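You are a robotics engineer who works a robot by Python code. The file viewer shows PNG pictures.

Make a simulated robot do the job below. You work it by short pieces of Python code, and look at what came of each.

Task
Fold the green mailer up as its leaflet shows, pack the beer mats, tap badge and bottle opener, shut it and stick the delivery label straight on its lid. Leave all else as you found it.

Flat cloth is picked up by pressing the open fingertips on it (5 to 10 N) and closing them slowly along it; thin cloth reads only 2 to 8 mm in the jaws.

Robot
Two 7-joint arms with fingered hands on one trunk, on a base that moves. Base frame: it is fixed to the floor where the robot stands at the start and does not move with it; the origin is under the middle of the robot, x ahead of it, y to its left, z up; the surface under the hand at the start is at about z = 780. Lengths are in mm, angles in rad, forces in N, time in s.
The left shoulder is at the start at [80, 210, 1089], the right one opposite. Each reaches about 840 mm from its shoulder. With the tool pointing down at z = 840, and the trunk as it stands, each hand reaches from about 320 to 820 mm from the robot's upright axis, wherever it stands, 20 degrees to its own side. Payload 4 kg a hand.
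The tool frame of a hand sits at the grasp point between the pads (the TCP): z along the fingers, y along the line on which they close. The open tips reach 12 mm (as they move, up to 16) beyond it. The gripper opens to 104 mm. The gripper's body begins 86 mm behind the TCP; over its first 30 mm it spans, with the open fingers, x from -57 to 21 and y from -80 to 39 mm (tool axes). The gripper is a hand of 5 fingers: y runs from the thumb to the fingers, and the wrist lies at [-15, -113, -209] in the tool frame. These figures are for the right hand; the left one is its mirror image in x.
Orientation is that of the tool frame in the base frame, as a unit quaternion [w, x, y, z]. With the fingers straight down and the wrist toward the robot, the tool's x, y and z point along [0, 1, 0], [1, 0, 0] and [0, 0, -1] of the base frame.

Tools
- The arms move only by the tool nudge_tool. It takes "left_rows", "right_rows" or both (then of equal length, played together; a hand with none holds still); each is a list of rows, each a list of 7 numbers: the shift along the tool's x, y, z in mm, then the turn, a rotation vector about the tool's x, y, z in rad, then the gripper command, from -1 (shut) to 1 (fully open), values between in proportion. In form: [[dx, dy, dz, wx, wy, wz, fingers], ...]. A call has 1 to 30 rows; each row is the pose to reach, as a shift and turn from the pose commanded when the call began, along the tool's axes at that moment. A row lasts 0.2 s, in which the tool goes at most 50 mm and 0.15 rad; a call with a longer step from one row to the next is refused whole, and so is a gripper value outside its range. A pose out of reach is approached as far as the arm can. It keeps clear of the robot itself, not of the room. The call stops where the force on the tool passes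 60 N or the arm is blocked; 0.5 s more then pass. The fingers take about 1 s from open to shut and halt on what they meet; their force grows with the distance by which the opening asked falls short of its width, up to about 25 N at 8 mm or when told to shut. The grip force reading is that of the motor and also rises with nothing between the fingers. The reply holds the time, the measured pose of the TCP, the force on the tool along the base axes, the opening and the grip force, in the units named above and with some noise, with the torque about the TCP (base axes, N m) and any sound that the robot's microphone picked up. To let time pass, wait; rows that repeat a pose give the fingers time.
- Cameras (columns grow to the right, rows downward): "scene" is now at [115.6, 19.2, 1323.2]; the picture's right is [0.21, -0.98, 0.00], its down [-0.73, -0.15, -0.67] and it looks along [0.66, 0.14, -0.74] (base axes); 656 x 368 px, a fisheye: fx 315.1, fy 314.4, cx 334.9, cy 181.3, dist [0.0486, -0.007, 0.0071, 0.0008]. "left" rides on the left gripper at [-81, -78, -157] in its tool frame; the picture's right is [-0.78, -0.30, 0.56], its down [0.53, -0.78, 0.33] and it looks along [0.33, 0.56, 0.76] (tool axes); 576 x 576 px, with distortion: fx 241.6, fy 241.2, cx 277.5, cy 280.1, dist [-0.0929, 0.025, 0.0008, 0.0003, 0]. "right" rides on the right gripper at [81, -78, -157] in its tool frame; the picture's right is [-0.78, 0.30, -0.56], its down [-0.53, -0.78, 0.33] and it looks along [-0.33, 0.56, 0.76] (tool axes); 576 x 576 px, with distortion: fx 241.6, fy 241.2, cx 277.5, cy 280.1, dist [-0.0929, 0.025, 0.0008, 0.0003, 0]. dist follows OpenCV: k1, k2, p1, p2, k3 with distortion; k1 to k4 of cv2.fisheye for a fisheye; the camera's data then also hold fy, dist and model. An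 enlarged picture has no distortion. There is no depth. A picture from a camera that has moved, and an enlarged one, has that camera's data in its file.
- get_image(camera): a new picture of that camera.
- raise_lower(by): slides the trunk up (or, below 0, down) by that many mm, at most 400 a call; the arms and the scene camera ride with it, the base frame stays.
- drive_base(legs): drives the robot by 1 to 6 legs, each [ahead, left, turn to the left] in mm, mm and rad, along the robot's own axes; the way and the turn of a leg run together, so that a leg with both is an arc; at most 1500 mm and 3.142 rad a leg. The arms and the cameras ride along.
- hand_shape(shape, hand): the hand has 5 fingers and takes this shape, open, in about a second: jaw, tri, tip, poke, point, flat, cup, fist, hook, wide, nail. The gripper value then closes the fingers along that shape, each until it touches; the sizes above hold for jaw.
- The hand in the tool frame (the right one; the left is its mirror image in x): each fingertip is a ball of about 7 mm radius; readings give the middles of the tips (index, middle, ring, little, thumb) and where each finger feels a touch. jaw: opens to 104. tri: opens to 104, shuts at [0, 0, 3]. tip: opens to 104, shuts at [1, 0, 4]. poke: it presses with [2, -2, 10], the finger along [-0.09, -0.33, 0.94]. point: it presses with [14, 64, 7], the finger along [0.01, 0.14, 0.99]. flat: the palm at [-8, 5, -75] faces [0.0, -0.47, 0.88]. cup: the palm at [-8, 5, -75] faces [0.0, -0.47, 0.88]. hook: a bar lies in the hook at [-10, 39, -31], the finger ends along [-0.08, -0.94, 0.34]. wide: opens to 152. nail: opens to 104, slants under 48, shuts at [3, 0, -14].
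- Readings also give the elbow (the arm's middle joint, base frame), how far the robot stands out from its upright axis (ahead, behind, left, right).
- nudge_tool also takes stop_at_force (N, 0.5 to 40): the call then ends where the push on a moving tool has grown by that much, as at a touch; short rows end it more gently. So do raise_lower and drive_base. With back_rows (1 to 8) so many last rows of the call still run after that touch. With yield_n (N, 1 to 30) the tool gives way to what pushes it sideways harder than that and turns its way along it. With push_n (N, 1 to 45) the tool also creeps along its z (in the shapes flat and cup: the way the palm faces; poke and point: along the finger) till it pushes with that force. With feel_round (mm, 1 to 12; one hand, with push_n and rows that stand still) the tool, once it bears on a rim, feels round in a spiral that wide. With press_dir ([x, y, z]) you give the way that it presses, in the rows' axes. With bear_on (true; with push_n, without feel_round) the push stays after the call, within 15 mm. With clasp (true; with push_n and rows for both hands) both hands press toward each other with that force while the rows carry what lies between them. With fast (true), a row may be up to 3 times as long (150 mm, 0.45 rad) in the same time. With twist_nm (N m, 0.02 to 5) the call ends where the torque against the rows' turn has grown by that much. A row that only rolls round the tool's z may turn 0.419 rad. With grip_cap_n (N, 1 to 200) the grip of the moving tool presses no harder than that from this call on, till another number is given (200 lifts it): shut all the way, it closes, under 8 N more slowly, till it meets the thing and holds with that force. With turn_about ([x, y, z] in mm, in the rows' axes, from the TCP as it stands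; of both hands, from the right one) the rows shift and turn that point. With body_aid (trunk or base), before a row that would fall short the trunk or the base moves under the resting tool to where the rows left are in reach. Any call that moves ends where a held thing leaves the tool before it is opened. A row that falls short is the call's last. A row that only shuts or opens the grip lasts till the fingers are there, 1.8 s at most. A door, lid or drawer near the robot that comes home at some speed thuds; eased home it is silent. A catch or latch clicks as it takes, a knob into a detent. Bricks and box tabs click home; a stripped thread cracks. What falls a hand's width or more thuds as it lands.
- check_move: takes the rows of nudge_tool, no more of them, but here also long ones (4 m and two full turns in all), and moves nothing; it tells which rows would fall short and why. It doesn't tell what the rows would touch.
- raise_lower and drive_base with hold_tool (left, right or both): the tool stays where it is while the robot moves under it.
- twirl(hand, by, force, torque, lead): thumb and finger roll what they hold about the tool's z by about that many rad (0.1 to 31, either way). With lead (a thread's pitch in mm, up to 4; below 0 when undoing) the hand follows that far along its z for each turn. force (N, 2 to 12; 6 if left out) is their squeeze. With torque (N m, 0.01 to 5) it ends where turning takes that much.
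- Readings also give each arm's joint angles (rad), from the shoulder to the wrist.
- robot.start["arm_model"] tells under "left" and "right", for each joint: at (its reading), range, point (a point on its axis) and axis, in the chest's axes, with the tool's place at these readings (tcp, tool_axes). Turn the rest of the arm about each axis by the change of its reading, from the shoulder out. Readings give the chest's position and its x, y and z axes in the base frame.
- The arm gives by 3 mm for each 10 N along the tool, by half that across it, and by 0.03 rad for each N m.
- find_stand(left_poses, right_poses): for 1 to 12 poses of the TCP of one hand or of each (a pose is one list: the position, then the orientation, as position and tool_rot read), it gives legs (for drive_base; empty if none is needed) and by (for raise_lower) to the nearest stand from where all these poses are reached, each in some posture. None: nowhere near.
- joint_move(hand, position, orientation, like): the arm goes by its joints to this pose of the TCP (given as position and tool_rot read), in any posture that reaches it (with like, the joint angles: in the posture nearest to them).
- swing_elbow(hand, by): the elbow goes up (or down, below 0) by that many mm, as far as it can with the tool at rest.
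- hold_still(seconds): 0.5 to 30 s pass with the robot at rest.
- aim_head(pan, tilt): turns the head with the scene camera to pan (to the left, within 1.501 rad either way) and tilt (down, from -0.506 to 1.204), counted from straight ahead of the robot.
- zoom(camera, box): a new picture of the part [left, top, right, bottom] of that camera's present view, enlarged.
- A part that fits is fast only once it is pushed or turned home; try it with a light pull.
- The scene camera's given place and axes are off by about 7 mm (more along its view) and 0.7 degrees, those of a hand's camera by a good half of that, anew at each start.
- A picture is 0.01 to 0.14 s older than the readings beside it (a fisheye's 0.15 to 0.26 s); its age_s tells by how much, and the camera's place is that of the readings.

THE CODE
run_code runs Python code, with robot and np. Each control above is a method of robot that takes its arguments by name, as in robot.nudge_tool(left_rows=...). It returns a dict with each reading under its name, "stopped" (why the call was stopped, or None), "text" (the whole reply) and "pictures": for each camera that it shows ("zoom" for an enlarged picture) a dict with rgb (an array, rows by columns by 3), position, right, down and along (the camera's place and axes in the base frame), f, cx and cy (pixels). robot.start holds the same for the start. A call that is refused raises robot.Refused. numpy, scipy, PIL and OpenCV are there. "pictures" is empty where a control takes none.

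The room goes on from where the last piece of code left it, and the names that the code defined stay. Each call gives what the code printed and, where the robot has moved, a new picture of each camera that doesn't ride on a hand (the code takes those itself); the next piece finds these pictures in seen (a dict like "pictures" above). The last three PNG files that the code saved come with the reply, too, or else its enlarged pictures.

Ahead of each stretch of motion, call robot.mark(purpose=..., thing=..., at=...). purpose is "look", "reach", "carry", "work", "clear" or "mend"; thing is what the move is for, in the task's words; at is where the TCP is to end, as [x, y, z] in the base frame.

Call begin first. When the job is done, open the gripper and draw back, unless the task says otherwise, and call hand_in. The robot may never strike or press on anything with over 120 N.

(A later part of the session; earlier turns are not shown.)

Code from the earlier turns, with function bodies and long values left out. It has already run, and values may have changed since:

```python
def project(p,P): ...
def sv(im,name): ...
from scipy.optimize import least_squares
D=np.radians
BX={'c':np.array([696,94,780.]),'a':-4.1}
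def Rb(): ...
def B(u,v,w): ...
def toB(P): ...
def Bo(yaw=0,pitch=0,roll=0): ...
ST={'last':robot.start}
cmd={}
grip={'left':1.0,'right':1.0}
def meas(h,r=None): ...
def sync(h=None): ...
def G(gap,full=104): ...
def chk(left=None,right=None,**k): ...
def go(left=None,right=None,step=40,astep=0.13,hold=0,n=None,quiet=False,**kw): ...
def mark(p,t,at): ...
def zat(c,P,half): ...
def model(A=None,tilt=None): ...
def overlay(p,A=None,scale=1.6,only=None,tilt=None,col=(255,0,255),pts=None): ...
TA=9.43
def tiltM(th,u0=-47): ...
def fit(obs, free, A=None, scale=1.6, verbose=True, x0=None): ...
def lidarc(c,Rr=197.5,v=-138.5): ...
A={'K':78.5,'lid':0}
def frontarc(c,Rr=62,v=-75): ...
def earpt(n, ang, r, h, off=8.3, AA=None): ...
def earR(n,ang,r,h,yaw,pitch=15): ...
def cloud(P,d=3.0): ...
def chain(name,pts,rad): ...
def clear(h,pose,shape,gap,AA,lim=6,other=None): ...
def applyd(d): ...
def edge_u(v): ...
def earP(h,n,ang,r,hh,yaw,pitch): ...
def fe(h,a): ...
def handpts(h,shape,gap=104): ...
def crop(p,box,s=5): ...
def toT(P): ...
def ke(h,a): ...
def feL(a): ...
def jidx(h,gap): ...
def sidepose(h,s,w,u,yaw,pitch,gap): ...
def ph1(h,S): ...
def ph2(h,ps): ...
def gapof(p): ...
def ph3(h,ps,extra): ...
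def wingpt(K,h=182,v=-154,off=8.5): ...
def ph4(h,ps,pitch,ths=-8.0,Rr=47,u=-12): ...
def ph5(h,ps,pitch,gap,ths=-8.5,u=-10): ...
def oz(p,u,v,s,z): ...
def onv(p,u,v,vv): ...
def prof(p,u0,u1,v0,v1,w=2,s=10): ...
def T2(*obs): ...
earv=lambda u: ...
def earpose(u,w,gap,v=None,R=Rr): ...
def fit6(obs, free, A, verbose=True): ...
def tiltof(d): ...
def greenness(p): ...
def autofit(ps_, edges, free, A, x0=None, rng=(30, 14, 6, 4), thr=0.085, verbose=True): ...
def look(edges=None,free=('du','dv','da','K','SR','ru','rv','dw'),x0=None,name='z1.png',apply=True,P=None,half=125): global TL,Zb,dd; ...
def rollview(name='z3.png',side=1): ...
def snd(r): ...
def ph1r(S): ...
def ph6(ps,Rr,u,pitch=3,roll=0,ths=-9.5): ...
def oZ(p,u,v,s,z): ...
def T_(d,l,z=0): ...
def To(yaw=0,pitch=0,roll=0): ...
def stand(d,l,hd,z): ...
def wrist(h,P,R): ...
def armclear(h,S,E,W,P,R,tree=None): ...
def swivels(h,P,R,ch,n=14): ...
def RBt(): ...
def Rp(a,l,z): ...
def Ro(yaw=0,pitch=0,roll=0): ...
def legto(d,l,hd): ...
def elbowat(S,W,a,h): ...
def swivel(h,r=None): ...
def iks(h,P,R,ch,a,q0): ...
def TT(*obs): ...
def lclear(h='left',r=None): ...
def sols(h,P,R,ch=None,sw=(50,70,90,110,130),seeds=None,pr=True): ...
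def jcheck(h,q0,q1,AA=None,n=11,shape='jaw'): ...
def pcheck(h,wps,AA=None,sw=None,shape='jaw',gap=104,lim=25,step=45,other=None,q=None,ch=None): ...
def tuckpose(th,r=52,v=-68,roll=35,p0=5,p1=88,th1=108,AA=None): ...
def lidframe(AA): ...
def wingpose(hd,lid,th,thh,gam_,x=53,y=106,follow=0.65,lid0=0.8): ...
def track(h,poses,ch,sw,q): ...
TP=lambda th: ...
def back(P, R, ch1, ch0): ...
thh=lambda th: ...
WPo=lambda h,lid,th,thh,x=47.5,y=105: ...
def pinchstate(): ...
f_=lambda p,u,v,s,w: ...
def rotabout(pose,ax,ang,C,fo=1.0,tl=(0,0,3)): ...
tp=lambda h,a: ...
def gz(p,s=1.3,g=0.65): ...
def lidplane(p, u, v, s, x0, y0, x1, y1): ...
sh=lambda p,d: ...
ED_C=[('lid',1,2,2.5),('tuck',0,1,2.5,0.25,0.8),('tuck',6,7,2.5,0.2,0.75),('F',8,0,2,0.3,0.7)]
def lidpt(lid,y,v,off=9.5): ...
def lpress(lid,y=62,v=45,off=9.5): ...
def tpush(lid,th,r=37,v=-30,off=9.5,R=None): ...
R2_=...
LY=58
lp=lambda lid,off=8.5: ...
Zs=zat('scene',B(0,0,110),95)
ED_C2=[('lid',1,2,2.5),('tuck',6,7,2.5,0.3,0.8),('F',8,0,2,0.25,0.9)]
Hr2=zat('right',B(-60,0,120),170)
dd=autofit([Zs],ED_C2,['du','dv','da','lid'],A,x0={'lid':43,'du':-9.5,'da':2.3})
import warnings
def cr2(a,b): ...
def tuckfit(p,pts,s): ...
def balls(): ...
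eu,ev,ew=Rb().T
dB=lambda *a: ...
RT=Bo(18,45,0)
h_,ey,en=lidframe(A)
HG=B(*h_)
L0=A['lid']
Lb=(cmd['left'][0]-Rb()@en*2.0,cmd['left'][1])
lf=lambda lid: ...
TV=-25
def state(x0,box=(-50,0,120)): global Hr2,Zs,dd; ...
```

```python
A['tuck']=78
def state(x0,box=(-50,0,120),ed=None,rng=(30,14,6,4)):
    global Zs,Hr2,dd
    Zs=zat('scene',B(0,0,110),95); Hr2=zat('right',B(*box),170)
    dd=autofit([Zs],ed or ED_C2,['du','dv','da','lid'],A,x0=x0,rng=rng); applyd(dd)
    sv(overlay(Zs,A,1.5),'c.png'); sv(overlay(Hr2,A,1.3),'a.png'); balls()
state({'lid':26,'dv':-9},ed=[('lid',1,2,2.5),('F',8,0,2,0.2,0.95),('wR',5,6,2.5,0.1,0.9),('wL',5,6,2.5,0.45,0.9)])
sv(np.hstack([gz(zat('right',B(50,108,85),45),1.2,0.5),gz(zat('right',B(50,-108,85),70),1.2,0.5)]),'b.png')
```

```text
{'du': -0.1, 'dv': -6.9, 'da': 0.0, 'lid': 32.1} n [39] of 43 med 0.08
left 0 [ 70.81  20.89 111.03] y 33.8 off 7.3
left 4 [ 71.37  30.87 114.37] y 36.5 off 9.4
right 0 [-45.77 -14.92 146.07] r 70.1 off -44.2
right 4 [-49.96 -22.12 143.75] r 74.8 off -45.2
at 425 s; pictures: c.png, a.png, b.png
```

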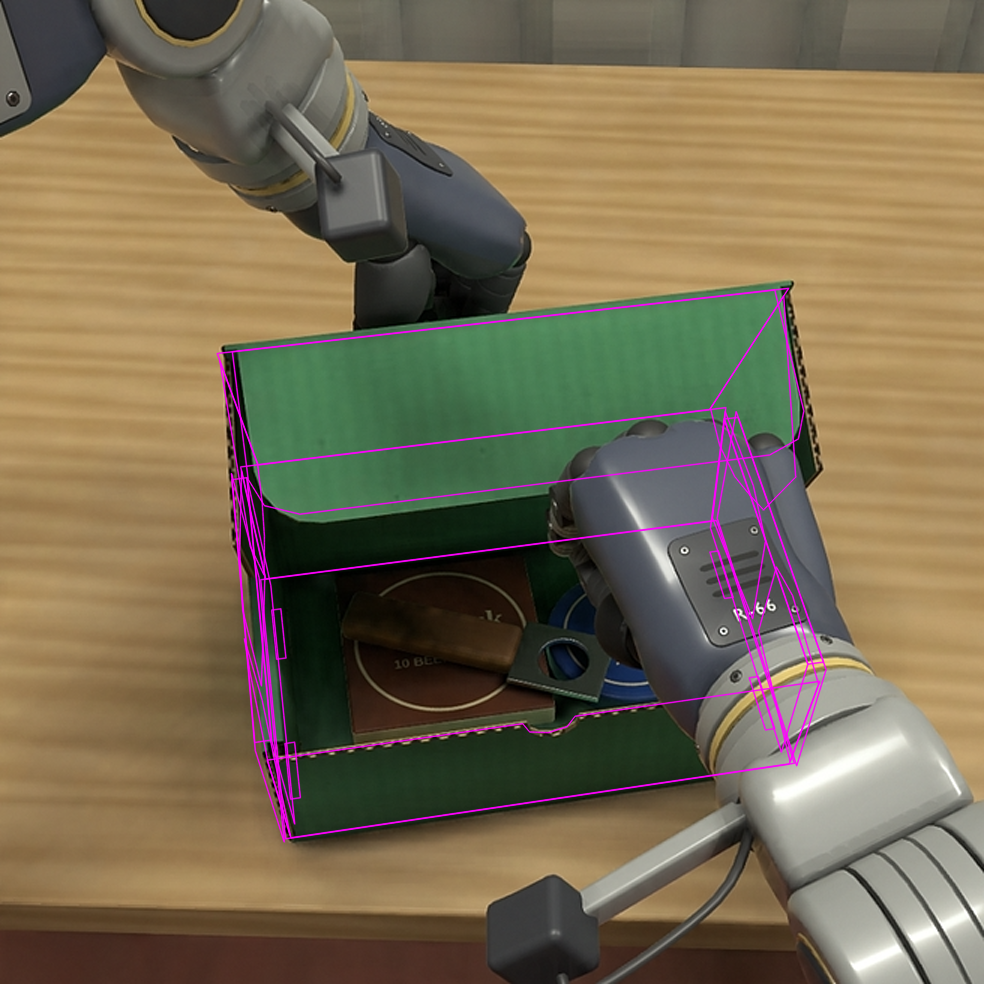

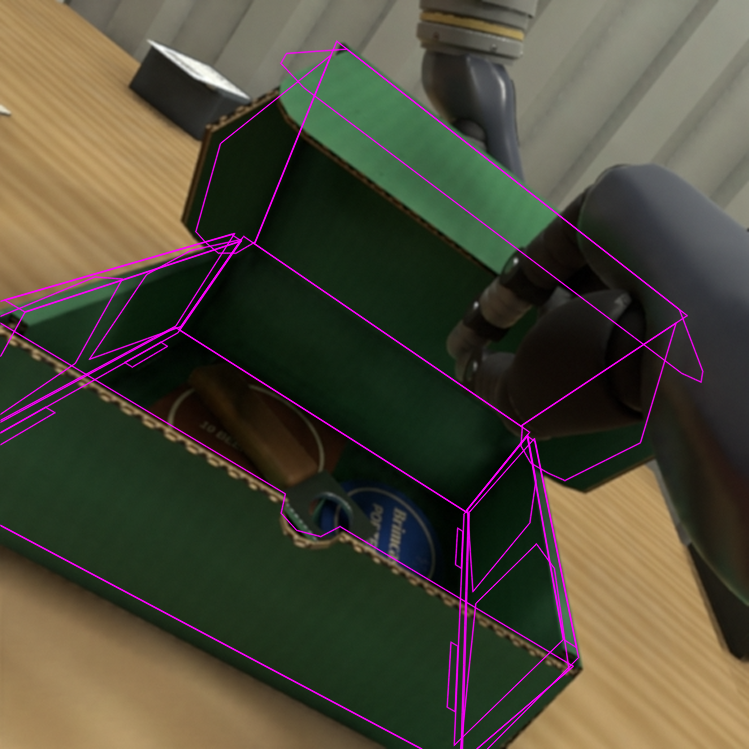

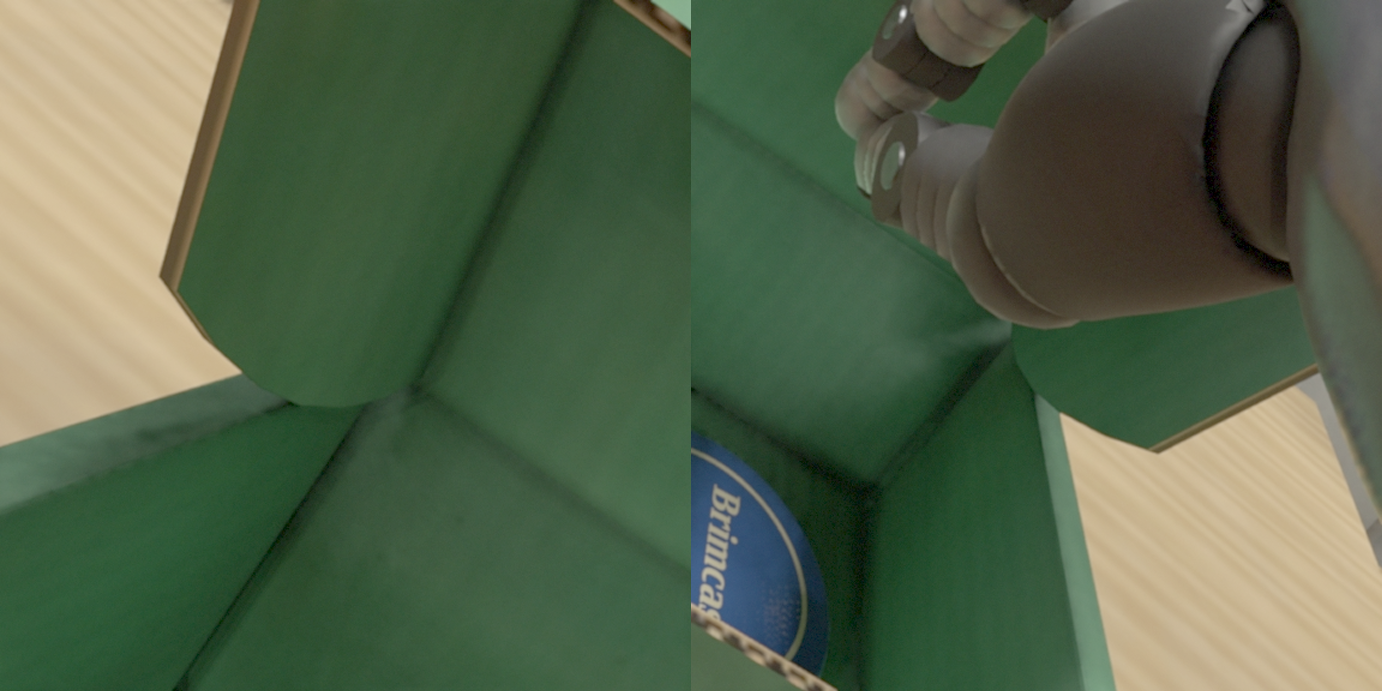

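```python
A.update(tuck=90,wL=84,wR=84); eu,ev,ew=Rb().T; dB=lambda *a: Rb()@np.array(a,float); print(BX['a']-TA,toT(BX['c']))
GV=26
def vgrip(lid,th,pitch,yaw=-22,v=32,deep=0,g=GV,pr=False):
    R=Bo(yaw,pitch); h,ey,en=lidframe(dict(A,lid=lid)); top=h+149.5*ey; d=ey*np.cos(D(th))+en*np.sin(D(th)); no=ey*np.sin(D(th))-en*np.cos(D(th))
    M=Rb().T@R; bi=M@np.array([-3,g/2+6.5,4]); bt=M@np.array([0,-g/2-7.5,2.5])
    a=np.array([[-en[0],-en[2]],[no[0],no[2]]]); b=np.array([9.5-deep-(bi-top)@(-en),9.5-deep-(bt-top)@no]); u,w=np.linalg.solve(a,b); P=np.array([u,v,w])
    if pr: print('lid',lid,'P',P.round(1),'index from ridge %.1f thumb r %.1f'%(-(P+bi-top)@ey,(P+bt-top)@d))
    return B(*P),R
for lid,th,p in ((33,80,-18),(40,80,-12),(50,82,-4),(60,85,5),(72,95,15)):
    ps_=vgrip(lid,th,p,pr=True); print('   ',clear('left',ps_,'tip',GV,dict(A,lid=lid,tuck=th),lim=8,other=('right',meas('right'),'tip',0) if lid==33 else None))
V0=vgrip(33,80,-18); Pl,Rl=meas('left'); sync()
LM=[(Pl+dB(14,0,12),Rl,G(4)),(B(62,30,185),Bo(-45,-12),G(16)),(B(35,32,242),Bo(-30,-16),G(GV)),(V0[0]+dB(6,0,18),V0[1],G(GV))]
pcheck('left',LM,shape='tip',gap=GV,lim=15,step=25,other=('right',meas('right'),'tip',0)); chk(left=LM+[V0,vgrip(60,85,5)])
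```

```text
11.800000000000004 [132.72  23.81   0.  ]
lid 33 P [  8.1  32.  207.6] index from ridge 16.8 thumb r 14.8
    idx/lid:1 th/tuck:2
lid 40 P [ -6.9  32.  197.7] index from ridge 16.9 thumb r 14.4
    idx/lid:1 th/tuck:2
lid 50 P [-25.4  32.  180.3] index from ridge 17.8 thumb r 13.3
    idx/lid:1 th/tuck:2
lid 60 P [-41.   32.  159.9] index from ridge 18.4 thumb r 12.7
    idx/lid:1 th/tuck:2
lid 72 P [-53.  32. 132.] index from ridge 20.9 thumb r 10.7
    idx/lid:2 th/lid:7 th/tuck:2
[ 83.  26. 133.] [ 0.37  1.54 -1.59  1.05  1.69 -1.05 -0.29] 0 [244, 206, 244] fa/lid 104 th/lid:13
[ 74.  28. 156.] [ 0.38  1.58 -1.56  1.12  1.6  -1.11 -0.05] 0 [250, 221, 266] fa/lid 123 th/lid:13
[ 65.  30. 178.] [ 0.38  1.63 -1.53  1.18  1.54 -1.19  0.17] 0 [257, 236, 288] fa/lid 146 th/lid:15
[ 55.  31. 200.] [ 0.37  1.67 -1.5   1.21  1.51 -1.27  0.33] 0 [263, 250, 305] fa/lid 167 
[ 44.  31. 222.] [ 0.36  1.71 -1.47  1.22  1.5  -1.36  0.46] 0 [269, 262, 315] fa/lid 189 
[ 33.  32. 241.] [ 0.34  1.74 -1.44  1.24  1.5  -1.44  0.58] 0 [273, 271, 314] fa/lid 206 
[ 14.  32. 226.] [ 0.34  1.72 -1.45  1.31  1.45 -1.48  0.77] 0 [269, 270, 311] fa/lid 197 idx/lid:13 idx/tuck:13
every row is in reach
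left fingertips at the last pose, as now bent (base frame): [[580.0, 149.0, 935.0], [568.0, 160.0, 998.0], [565.0, 176.0, 1005.0], [563.0, 188.0, 1008.0], [571.0, 154.0, 937.0]]
at 425 s; pictures: scene
```

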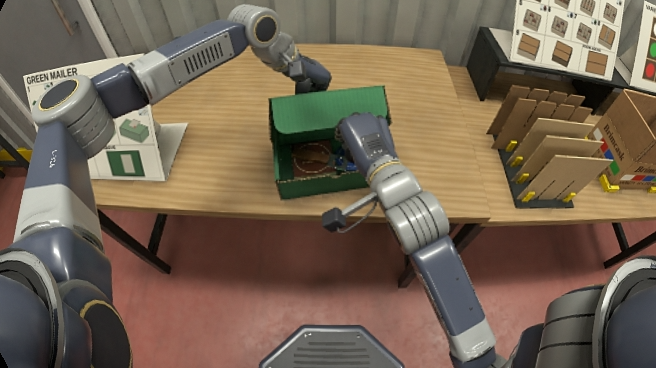

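```python
GV=30; vgrip.__defaults__=(-22,32,0,GV,False); V0=vgrip(33,80,-18,pr=True)
LM=[(Pl+dB(14,0,12),Rl,G(4)),(B(66,30,185),Bo(-45,-12),G(16)),(B(38,32,244),Bo(-30,-16),G(GV)),(V0[0]+dB(6,0,20),V0[1],G(GV))]
mark('mend','lid of the green mailer',V0[0]); grip['left']=G(0)
r=go(left=LM,step=34); print(r['right_force'],r['right_touch'])
EDX=[('lid',1,2,2.5),('F',8,0,2,0.2,0.95),('wR',5,6,2.5,0.1,0.9),('wL',5,6,2.5,0.45,0.9)]
state({'lid':32},ed=[('lid',1,2,2.5,0.05,0.5),('lid',1,2,2.5,0.82,0.95),('F',8,0,2,0.2,0.95),('tuck',6,7,2.5,0.3,0.8)],rng=(14,6,4))
sv(overlay(zat('left',meas('left')[0],130),A,1.3),'b.png')
```

```text
lid 33 P [  7.5  32.  206.1] index from ridge 19.2 thumb r 17.3
t 426.6 stopped: 
  left B [ 12.34  31.86 226.3 ] F_B [ 0.34 -0.24  0.2 ] T [-0.01, 0.0, 0.01] gap 31.4 gf 0.0 elbow [ 382.  410. 1248.] q [ 0.35  1.88 -1.65  1.32  1.66 -1.34  0.79]
   touch None meanF None idx,thumb [ 29.36  25.   216.11] [ -9.69  39.89 231.21] []
[-0.4, -0.4, 1.2] [None, [-11.7, 21.9, -22.4], None, None, None]
{'du': 0.2, 'dv': 1.2, 'da': 0.0, 'lid': 32.1} n [32] of 32 med 0.07
left 0 [ 29.16  23.8  216.11] y 145.9 off 21.6
left 4 [ -9.89  38.69 231.21] y 178.0 off -5.2
right 0 [-46.06 -16.09 146.07] r 78.1 off -28.5
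right 4 [-50.25 -23.29 143.75] r 82.8 off -28.5
at 427 s; pictures: scene, c.png, a.png, b.png
```

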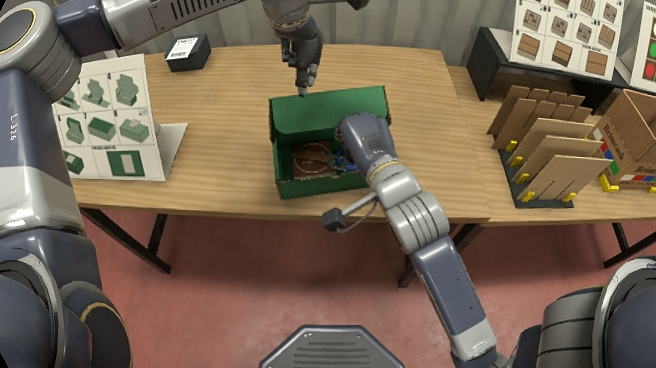

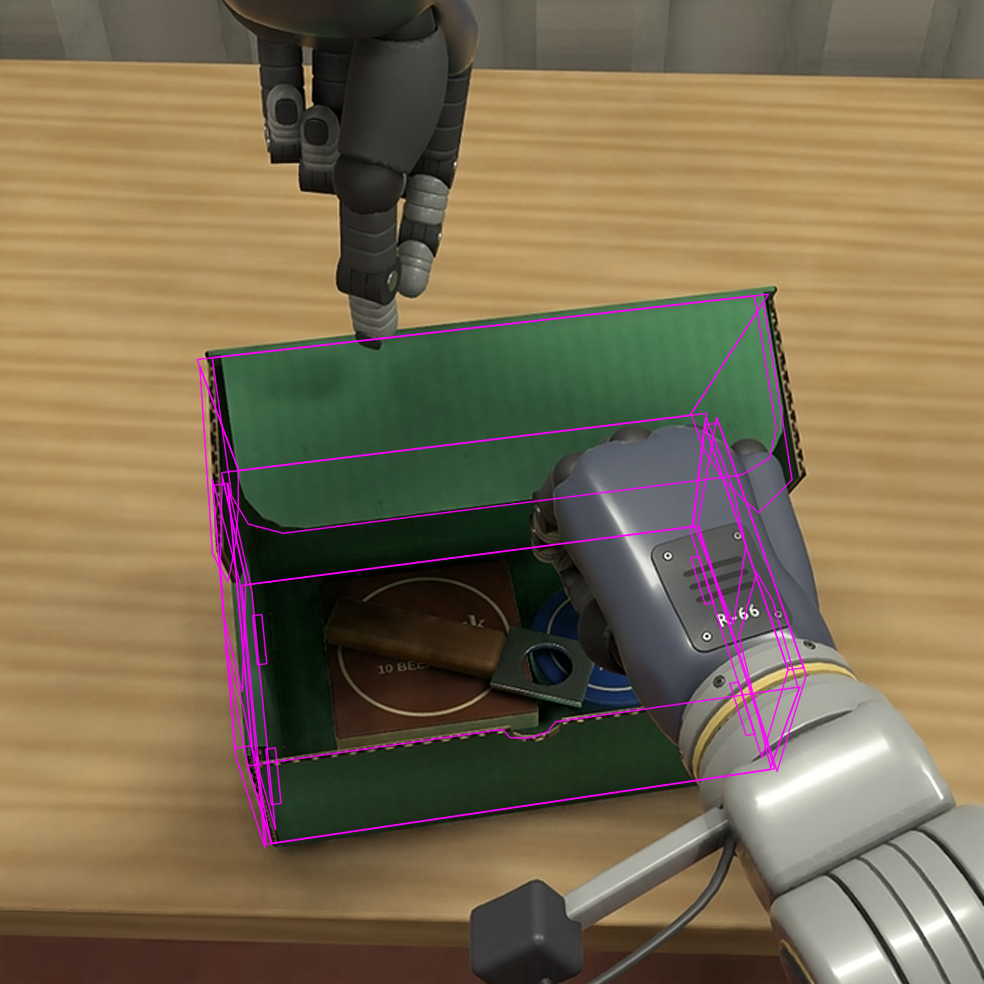

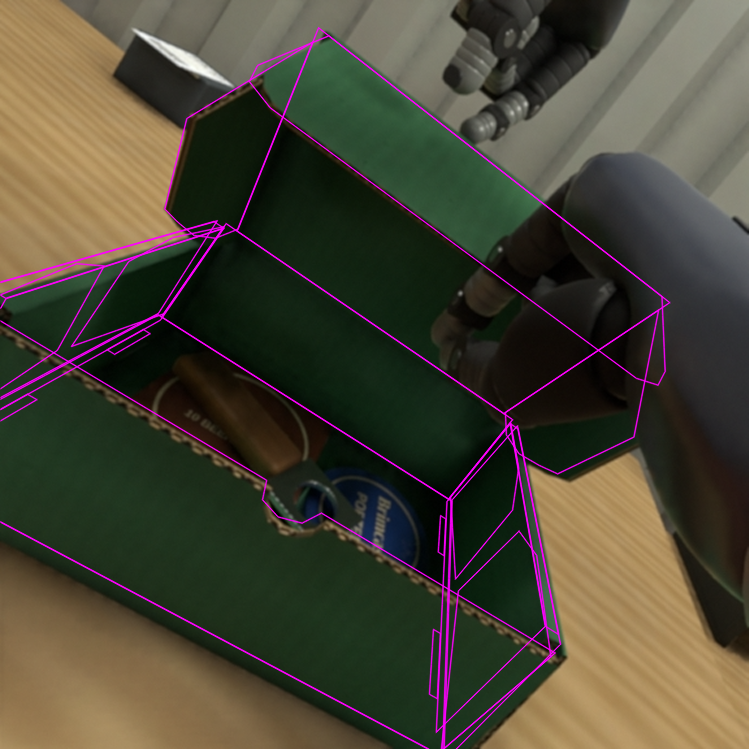

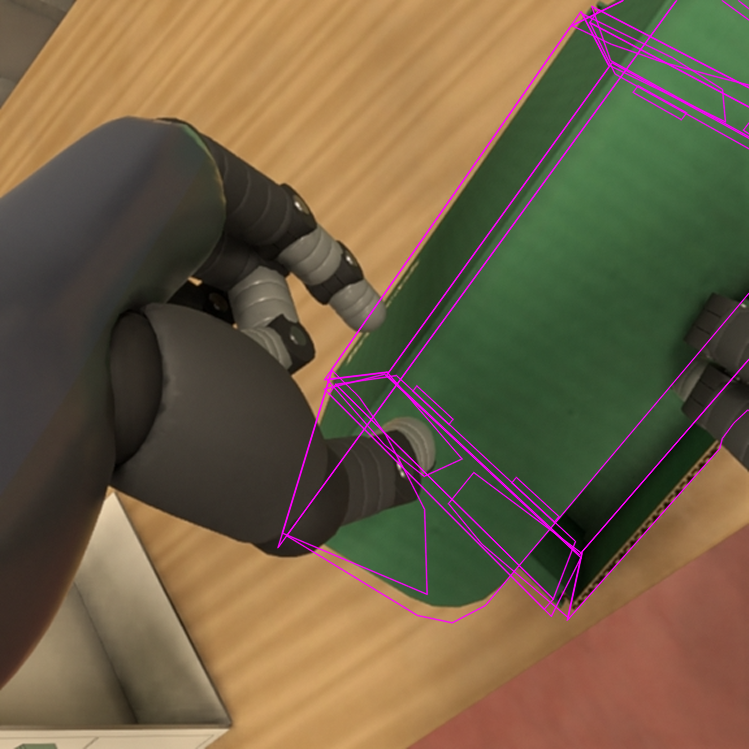

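```python
r=go(left=[vgrip(33,86,-18,deep=0),vgrip(35,84,-17,deep=1.5)],n=4,hold=1); print(r['right_force'])
if r['left_force'][2]>0.8:
    Pr,Rr=cmd['right']
    r=go(right=[(Pr+dB(-22,0,8),Rr),(Pr+dB(-62,0,18),Rr)],left=[vgrip(36,82,-16,deep=1.5),vgrip(38,80,-14,deep=2)],n=5,hold=1)
A['tuck']=80
ED_V=[('lid',1,2,2.5,0.05,0.5),('lid',1,2,2.5,0.82,0.95),('F',8,0,2,0.2,0.95),('tuck',6,7,2.5,0.3,0.8)]
state({'lid':37},ed=ED_V,rng=(20,10,6,4))
sv(np.hstack([gz(zat('right',B(50,108,85),45),1.2,0.5),gz(zat('right',B(50,-108,85),70),1.2,0.5)]),'b.png')
```

```text
t 428.0 stopped: 
  left B [  5.55  32.47 203.3 ] F_B [4.25 0.71 6.2 ] T [0.0, -0.18, 0.04] gap 33.3 gf 0.2 elbow [ 377.  415. 1240.] q [ 0.37  1.86 -1.69  1.4   1.6  -1.27  0.86]
   touch [[-2.0, 23.5, 10.6], None, None, None, None] meanF None idx,thumb [ 26.43  25.39 192.37] [-16.64  40.45 207.5 ] []
[-3.6, -0.8, 0.1]
t 429.7 stopped: 
  left B [ -4.63  30.85 196.5 ] F_B [-2.4   0.72  3.4 ] T [-0.01, 0.05, 0.01] gap 30.9 gf 0.1 elbow [ 371.  420. 1241.] q [ 0.4   1.86 -1.69  1.49  1.55 -1.23  0.93]
   touch [[-2.2, 17.7, 9.1], None, None, None, [2.3, -20.8, 8.3]] meanF None idx,thumb [ 13.02  23.83 187.93] [-26.74  39.69 199.78] []
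  right B [-110.87  -24.75  164.  ] F_B [0.  0.  0.3] T [-0.01, 0.04, -0.02] gap 0.0 gf 12.2 elbow [ 188. -273.  872.] q [-1.16 -0.33  0.52  2.28 -0.43 -0.66  0.56]
   touch None meanF None idx,thumb [-107.48  -20.33  163.07] [-111.66  -27.53  160.74] []
{'du': -4.3, 'dv': -0.6, 'da': 0.8, 'lid': 37.5} n [30] of 32 med 0.08
left 0 [ 17.66  24.18 187.93] y 126.5 off 9.9
left 4 [-21.87  40.6  199.78] y 158.5 off -16.1
right 0 [-103.44  -18.29  163.07] r 106.9 off 6.2
right 4 [-107.73  -25.43  160.74] r 111.7 off 5.8
at 430 s; pictures: scene, c.png, a.png, b.png
```

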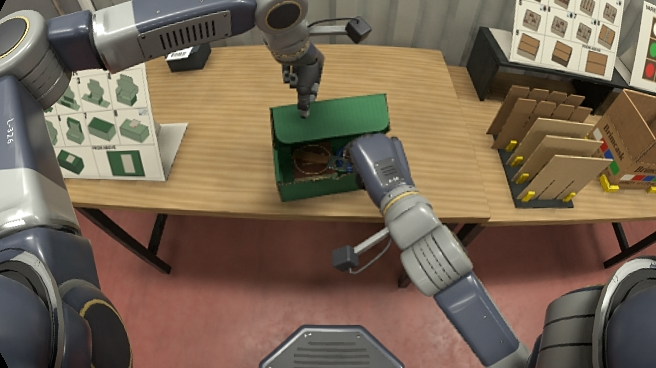

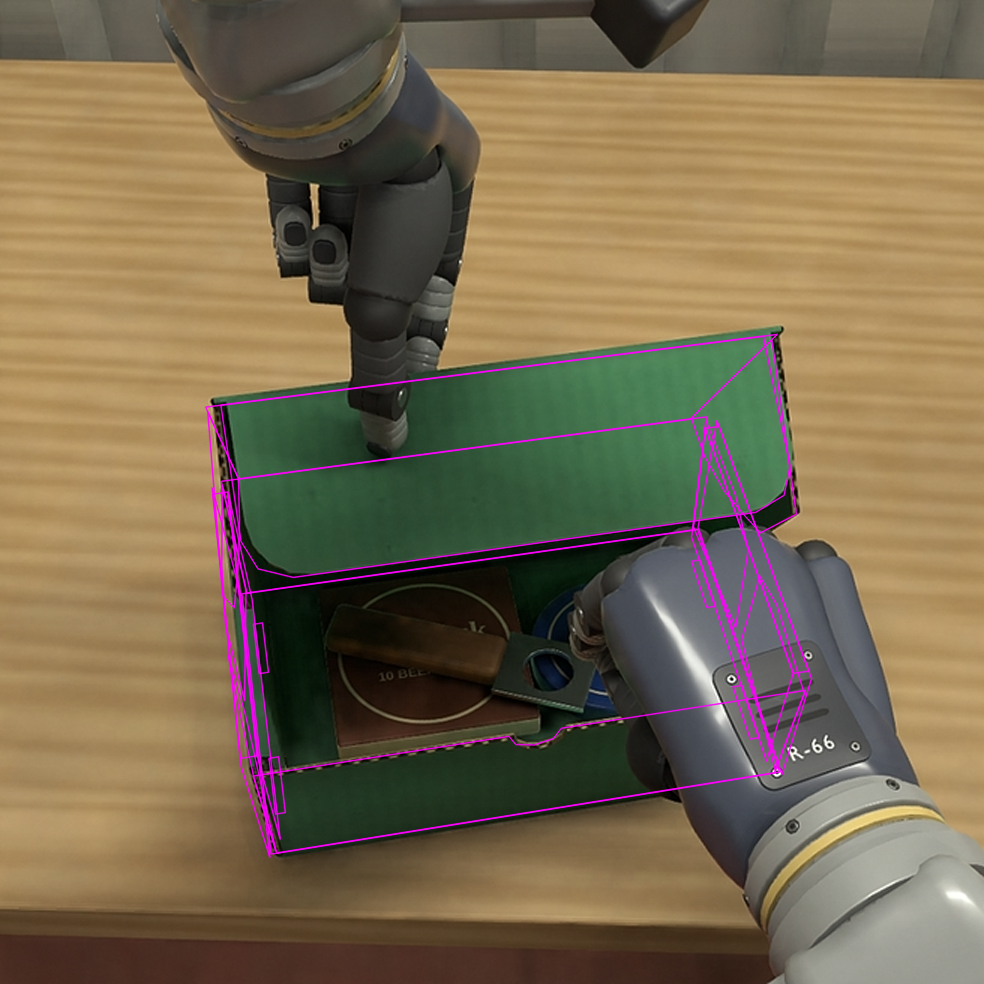

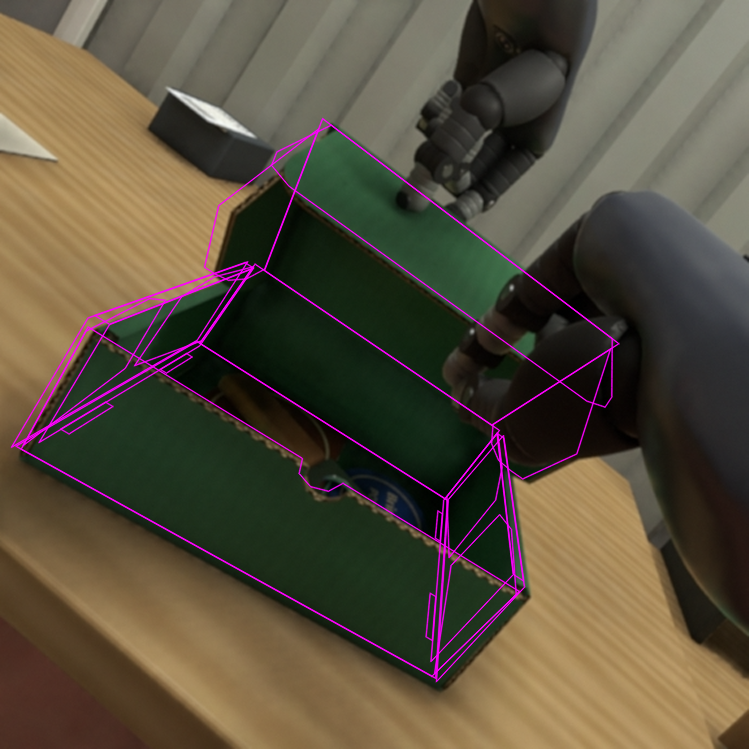

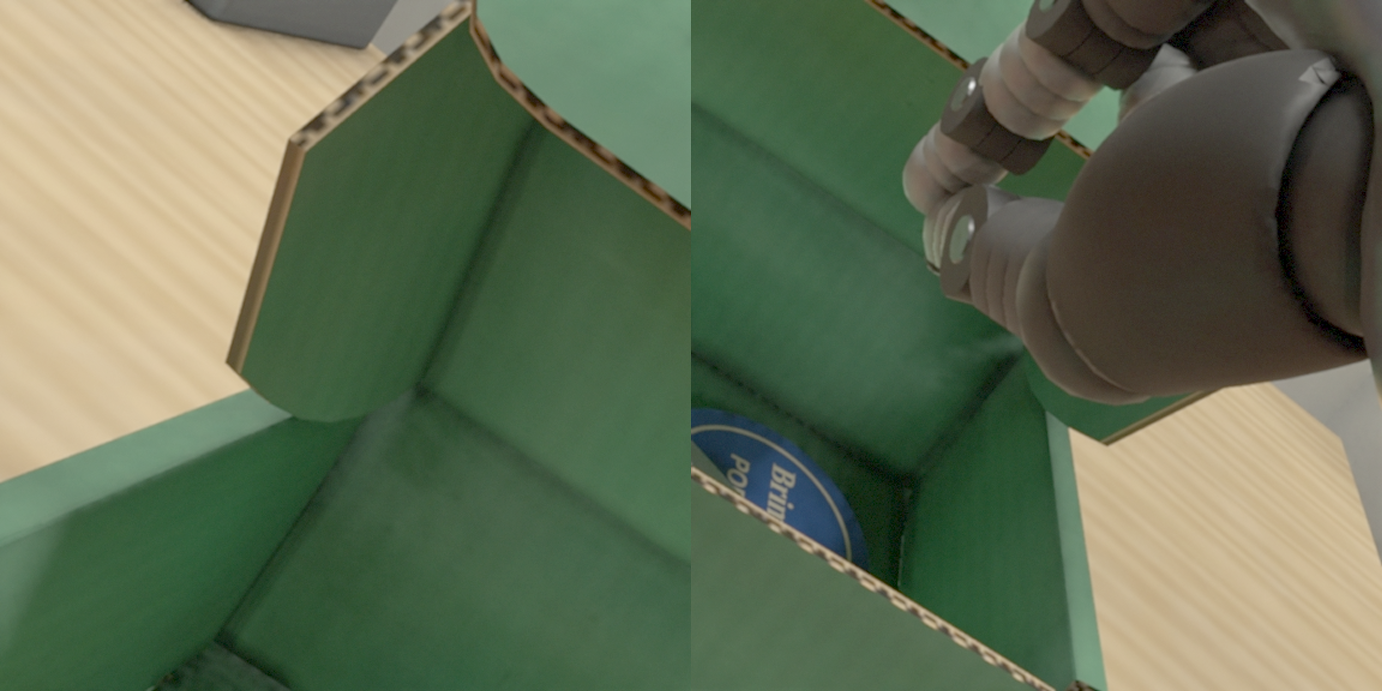

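```python
A.update(wL=89,wR=89,tuck=84)
vgrip(37.5,84,-14,pr=True); print(toB(cmd['left'][0]))
mark('work','lid of the green mailer',vgrip(60,86,3)[0])
r=go(left=[vgrip(43,84,-10,deep=2),vgrip(49,85,-6,deep=2.3),vgrip(55,86,-1,deep=2.5),vgrip(60,87,3,deep=2.5)],n=8,hold=2)
A['tuck']=87
state({'lid':58},ed=ED_V,rng=(24,12,6,4))
sv(overlay(zat('left',B(-60,0,120),150),A,1.3),'b.png')
```

```text
lid 37.5 P [ -1.5  32.  199. ] index from ridge 20.3 thumb r 16.3
[  1.05  32.59 196.68]
t 432.2 stopped: 
  left B [-40.17  34.26 154.6 ] F_B [-0.17 -0.69  2.4 ] T [0.04, -0.05, 0.07] gap 31.1 gf 5.1 elbow [ 362.  437. 1242.] q [ 0.46  1.85 -1.84  1.91  1.01 -1.08  1.51]
   touch [[-3.4, 22.6, 11.7], None, None, None, [3.1, -19.5, 7.6]] meanF [-0.47  0.11  2.5 ] idx,thumb [-20.52  26.34 153.38] [-59.3   41.78 151.15] []
{'du': 2.5, 'dv': -0.6, 'da': -0.9, 'lid': 66.1} n [22] of 32 med 0.08
left 0 [-23.44  26.57 153.38] y 127.1 off 19.7
left 4 [-62.46  41.4  151.15] y 160.9 off -0.0
right 0 [-107.54  -18.41  163.97] r 12.1 off 56.8
right 4 [-111.71  -25.62  161.64] r 16.2 off 59.2
at 432 s; pictures: scene, c.png, a.png, b.png
```

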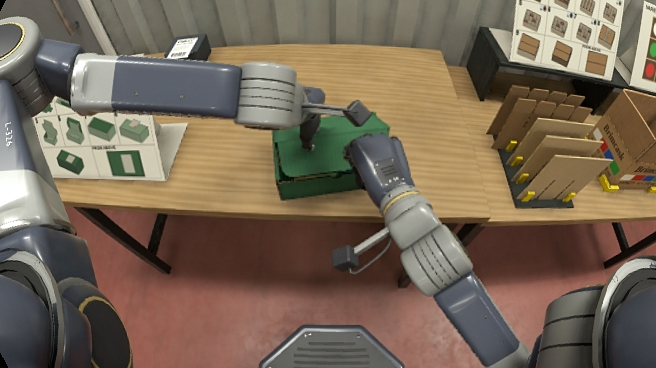

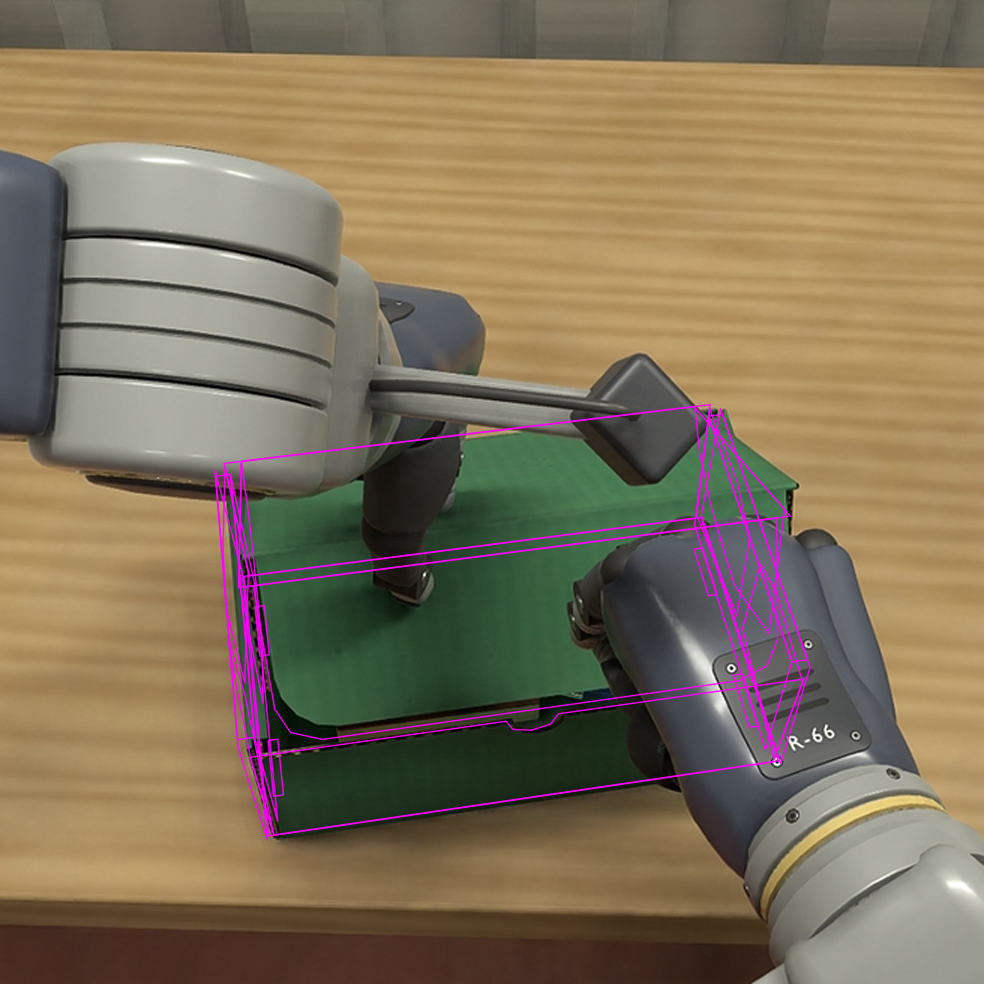

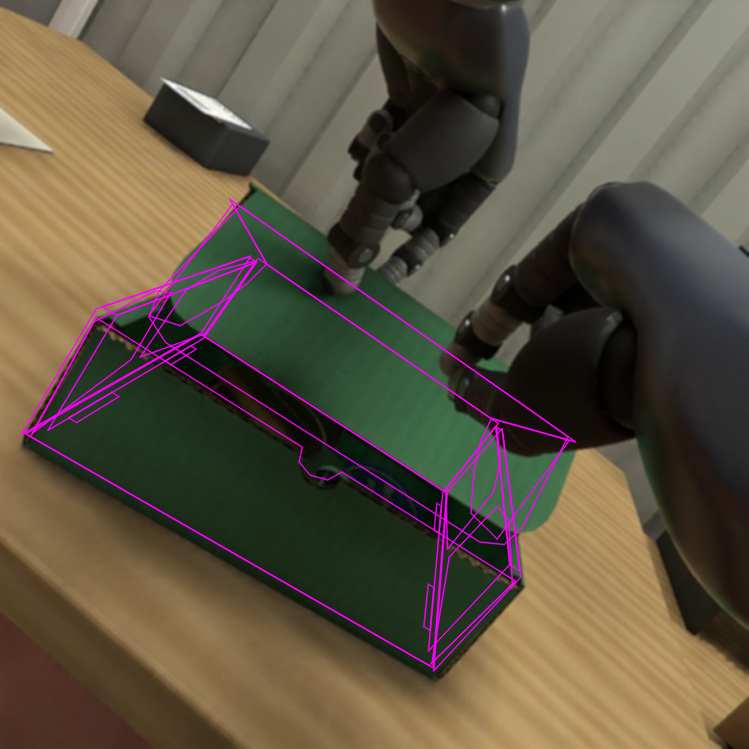

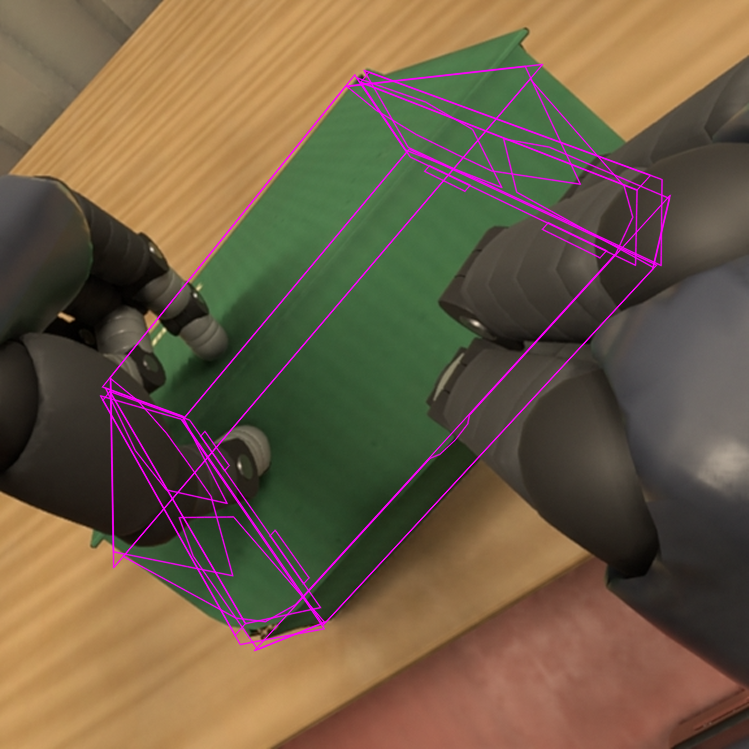

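```python
BX['c']=B(-2.5,0.6,0); BX['a']+=0.9; A['lid']=61
def lid_geo(a):
    h,ey,en=lidframe(a); top=h+149.5*ey; th=D(a['tuck']); d=ey*np.cos(th)+en*np.sin(th); no=ey*np.sin(th)-en*np.cos(th)
    f=D(a['F']); ft=np.array([-76.5-76*np.cos(f)-1.25,0,2+76*np.sin(f)]); V=lambda p,v:np.array([p[0],v,p[2]])
    return {'rL':V(top-1.5*en+1*ey,108),'rR':V(top-1.5*en+1*ey,-108),'tip':(V(top+68*d+1.25*no,80),V(top+68*d+1.25*no,-80)),'ft':(V(ft,100),V(ft,-100)),
            'fb':(np.array([-79,100,1.]),np.array([-79,-100,1.])),'bL':np.array([-79,119,1.]),'bR':np.array([-79,-119,1.])}
def ptfit(obs,free=('du','dv','da','lid','tuck','F'),apply=True):
    keep=dict(BX)
    def res(x):
        d=dict(zip(free,x)); BX.update(keep); BX['c']=B(d.get('du',0),d.get('dv',0),0); BX['a']=keep['a']+d.get('da',0); g=lid_geo(dict(A,**{k:v for k,v in d.items() if k in A})); o=[]
        for p,s,k,q in obs:
            q=(np.array(q)+.5)/s-.5; sc=np.linalg.norm(np.array(p['position'])-B(0,0,100))/p['f']
            if isinstance(g[k],tuple): a,b=project(p,B(*g[k][0])),project(p,B(*g[k][1])); o.append(sc*cr2(b-a,q-a)/np.linalg.norm(b-a))
            else: o+=list(sc*(project(p,B(*g[k]))-q))
        BX.update(keep); return np.array(o+list(0.02*(x-x0)))
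    x0=np.array([A.get(k,0.) for k in free],float); s=least_squares(res,x0); d=dict(zip(free,s.x.round(1).tolist())); print(d,s.fun[:-len(free)].round(1))
    if apply: applyd(d)
    return d
Hl2=zat('left',B(-60,0,120),150)
ptfit([(Zs,1.5,'rR',(798,486)),(Zs,1.5,'tip',(330,727)),(Zs,1.5,'tip',(560,697)),(Zs,1.5,'ft',(300,752)),(Zs,1.5,'bL',(274,836)),(Zs,1.5,'fb',(650,785)),
       (Hr2,1.3,'rL',(252,185)),(Hr2,1.3,'tip',(205,335)),(Hr2,1.3,'tip',(440,495)),(Hr2,1.3,'bL',(24,441)),(Hr2,1.3,'bR',(435,680)),(Hr2,1.3,'ft',(490,568)),(Hr2,1.3,'ft',(130,341))])
g=lid_geo(A); print(g['tip'][0],g['ft'][0]); balls()
sv(overlay(Zs,A,1.5),'c.png'); sv(overlay(Hr2,A,1.3),'a.png'); sv(overlay(Hl2,A,1.3),'b.png')
```

```text
{'du': 1.8, 'dv': -4.2, 'da': -1.4, 'lid': 62.4, 'tuck': 82.0, 'F': 84.5} [ 0.7  2.2  0.4  0.7  0.1 -0.   1.7 -0.9 -0.7  0.2 -1.1  2.6  0.7 -0.7  0.6 -0.9 -0.5  0.4]
[-91.26  80.   102.22] [-85.03 100.    77.65]
left 0 [-23.07  29.95 153.38] y 127.8 off 11.7
left 4 [-62.21  44.43 151.15] y 160.3 off -10.3
right 0 [-106.77  -15.77  163.97] r 29.6 off 52.0
right 4 [-110.88  -23.01  161.64] r 34.0 off 53.8
at 432 s; pictures: c.png, a.png, b.png
```

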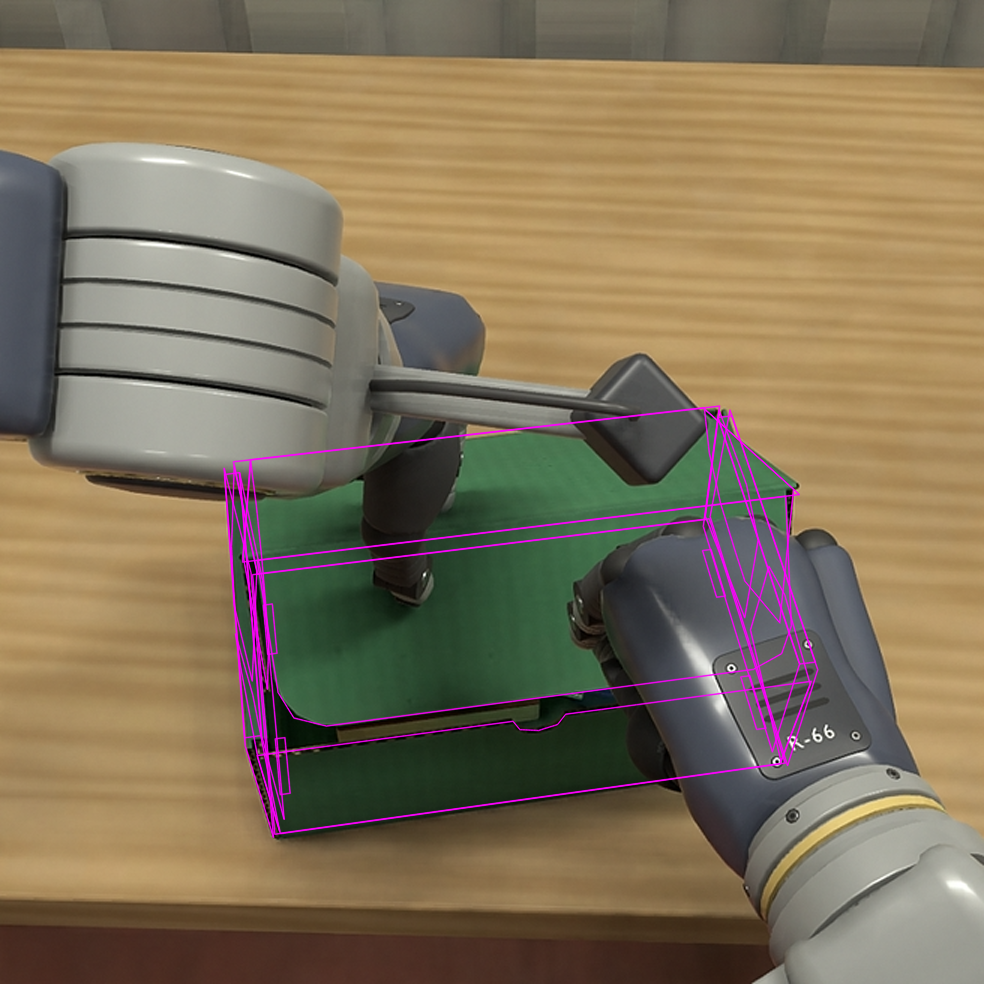

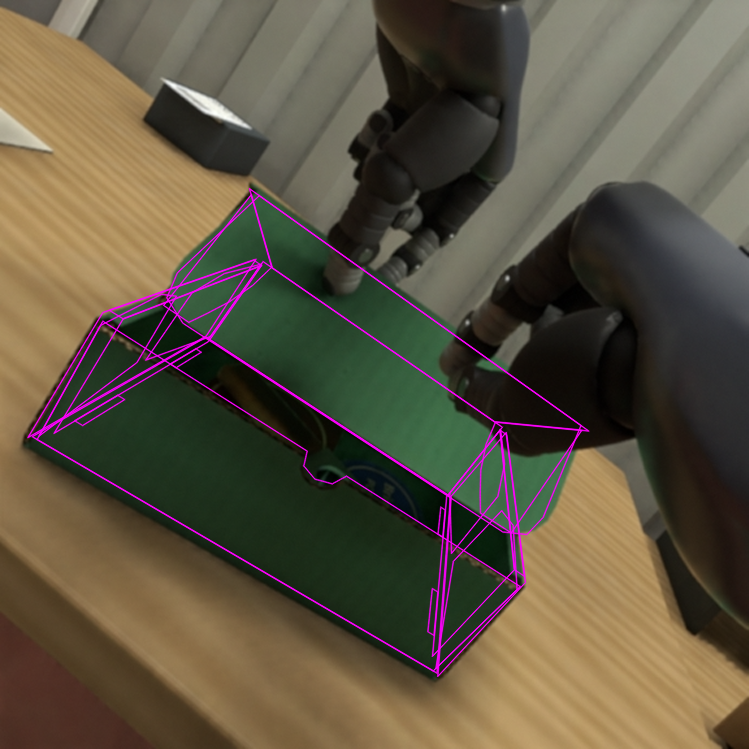

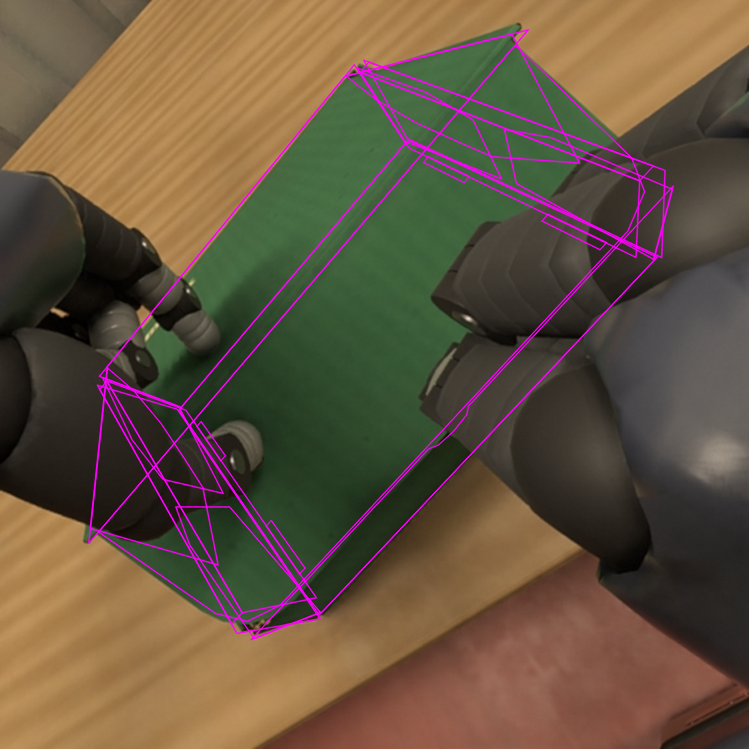

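```python
eu,ev,ew=Rb().T; dB=lambda *a: Rb()@np.array(a,float); RT=Bo(12,48,0); L0=A['lid']; TV=0
ft=np.array(ST['last']['right_fingertips']); BALLS=ft[[0,4]]; print(BALLS)
tq=lambda lid,th,r,off=9.5: tpush(lid,th,r=r,v=TV,off=off)
for lid,th,r_ in ((L0,82,48),(L0,101,48),(70,100,45)):
    print(toB(tq(lid,th,r_)[0]),clear('right',tq(lid,th,r_),'tip',0,dict(A,lid=lid,tuck=th),lim=12,other=('left',vgrip(lid,86,5),'tip',GV)))
mark('work','tuck flap of the green mailer',tq(70,100,45)[0])
r=go(right=[tq(L0,82,46,24),tq(L0,82,48,11)],step=20,quiet=True)
r=go(right=[tq(L0,91,48,9),tq(L0,101,48,7.5)],n=4,hold=2); print(r['left_force'],r['left_touch'])
def shots(a):
    global Zs,Hr2,Hl2
    Zs=zat('scene',B(0,0,100),85); Hr2=zat('right',B(-70,20,100),150); Hl2=zat('left',B(-60,20,110),150)
    sv(overlay(Zs,a,1.5),'c.png'); sv(np.hstack([gz(Hr2,1.3),overlay(Hr2,a,1.3)[:749,:749]]),'a.png'); sv(np.hstack([gz(Hl2,1.3),overlay(Hl2,a,1.3)[:749,:749]]),'b.png')
shots(dict(A,tuck=100))
```

```text
[[ 3.7  2.3  3.6]
 [-2.6 -3.2  1.4]]
[-87.1   -0.86 125.42] idx/tuck:1 th/tuck:2 idx/other th:25
[-75.58  -0.86 114.96] idx/tuck:-0 th/tuck:5 idx/other th:21
[-79.15  -0.86  97.51] th/F:7 idx/tuck:-0 th/tuck:6 idx/other th:21
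t 435.1 stopped: stopped in row 3 (left hand): the held thing left the tool; the commanded pose is now the measured one
  right B [-80.99  -3.3  120.1 ] F_B [-0.61 -0.2   1.3 ] T [0.0, -0.01, 0.02] gap 0.0 gf 13.1 elbow [ 180. -260.  869.] q [-1.05 -0.29  0.4   2.06 -0.7  -0.43  0.79]
   touch None meanF None idx,thumb [-77.63   1.19 119.44] [-81.52  -6.05 116.76] []
[-0.8, 0.4, -0.1] [[-2.2, 21.4, 10.0], None, None, None, None]
at 435 s; pictures: scene, c.png, a.png, b.png
```

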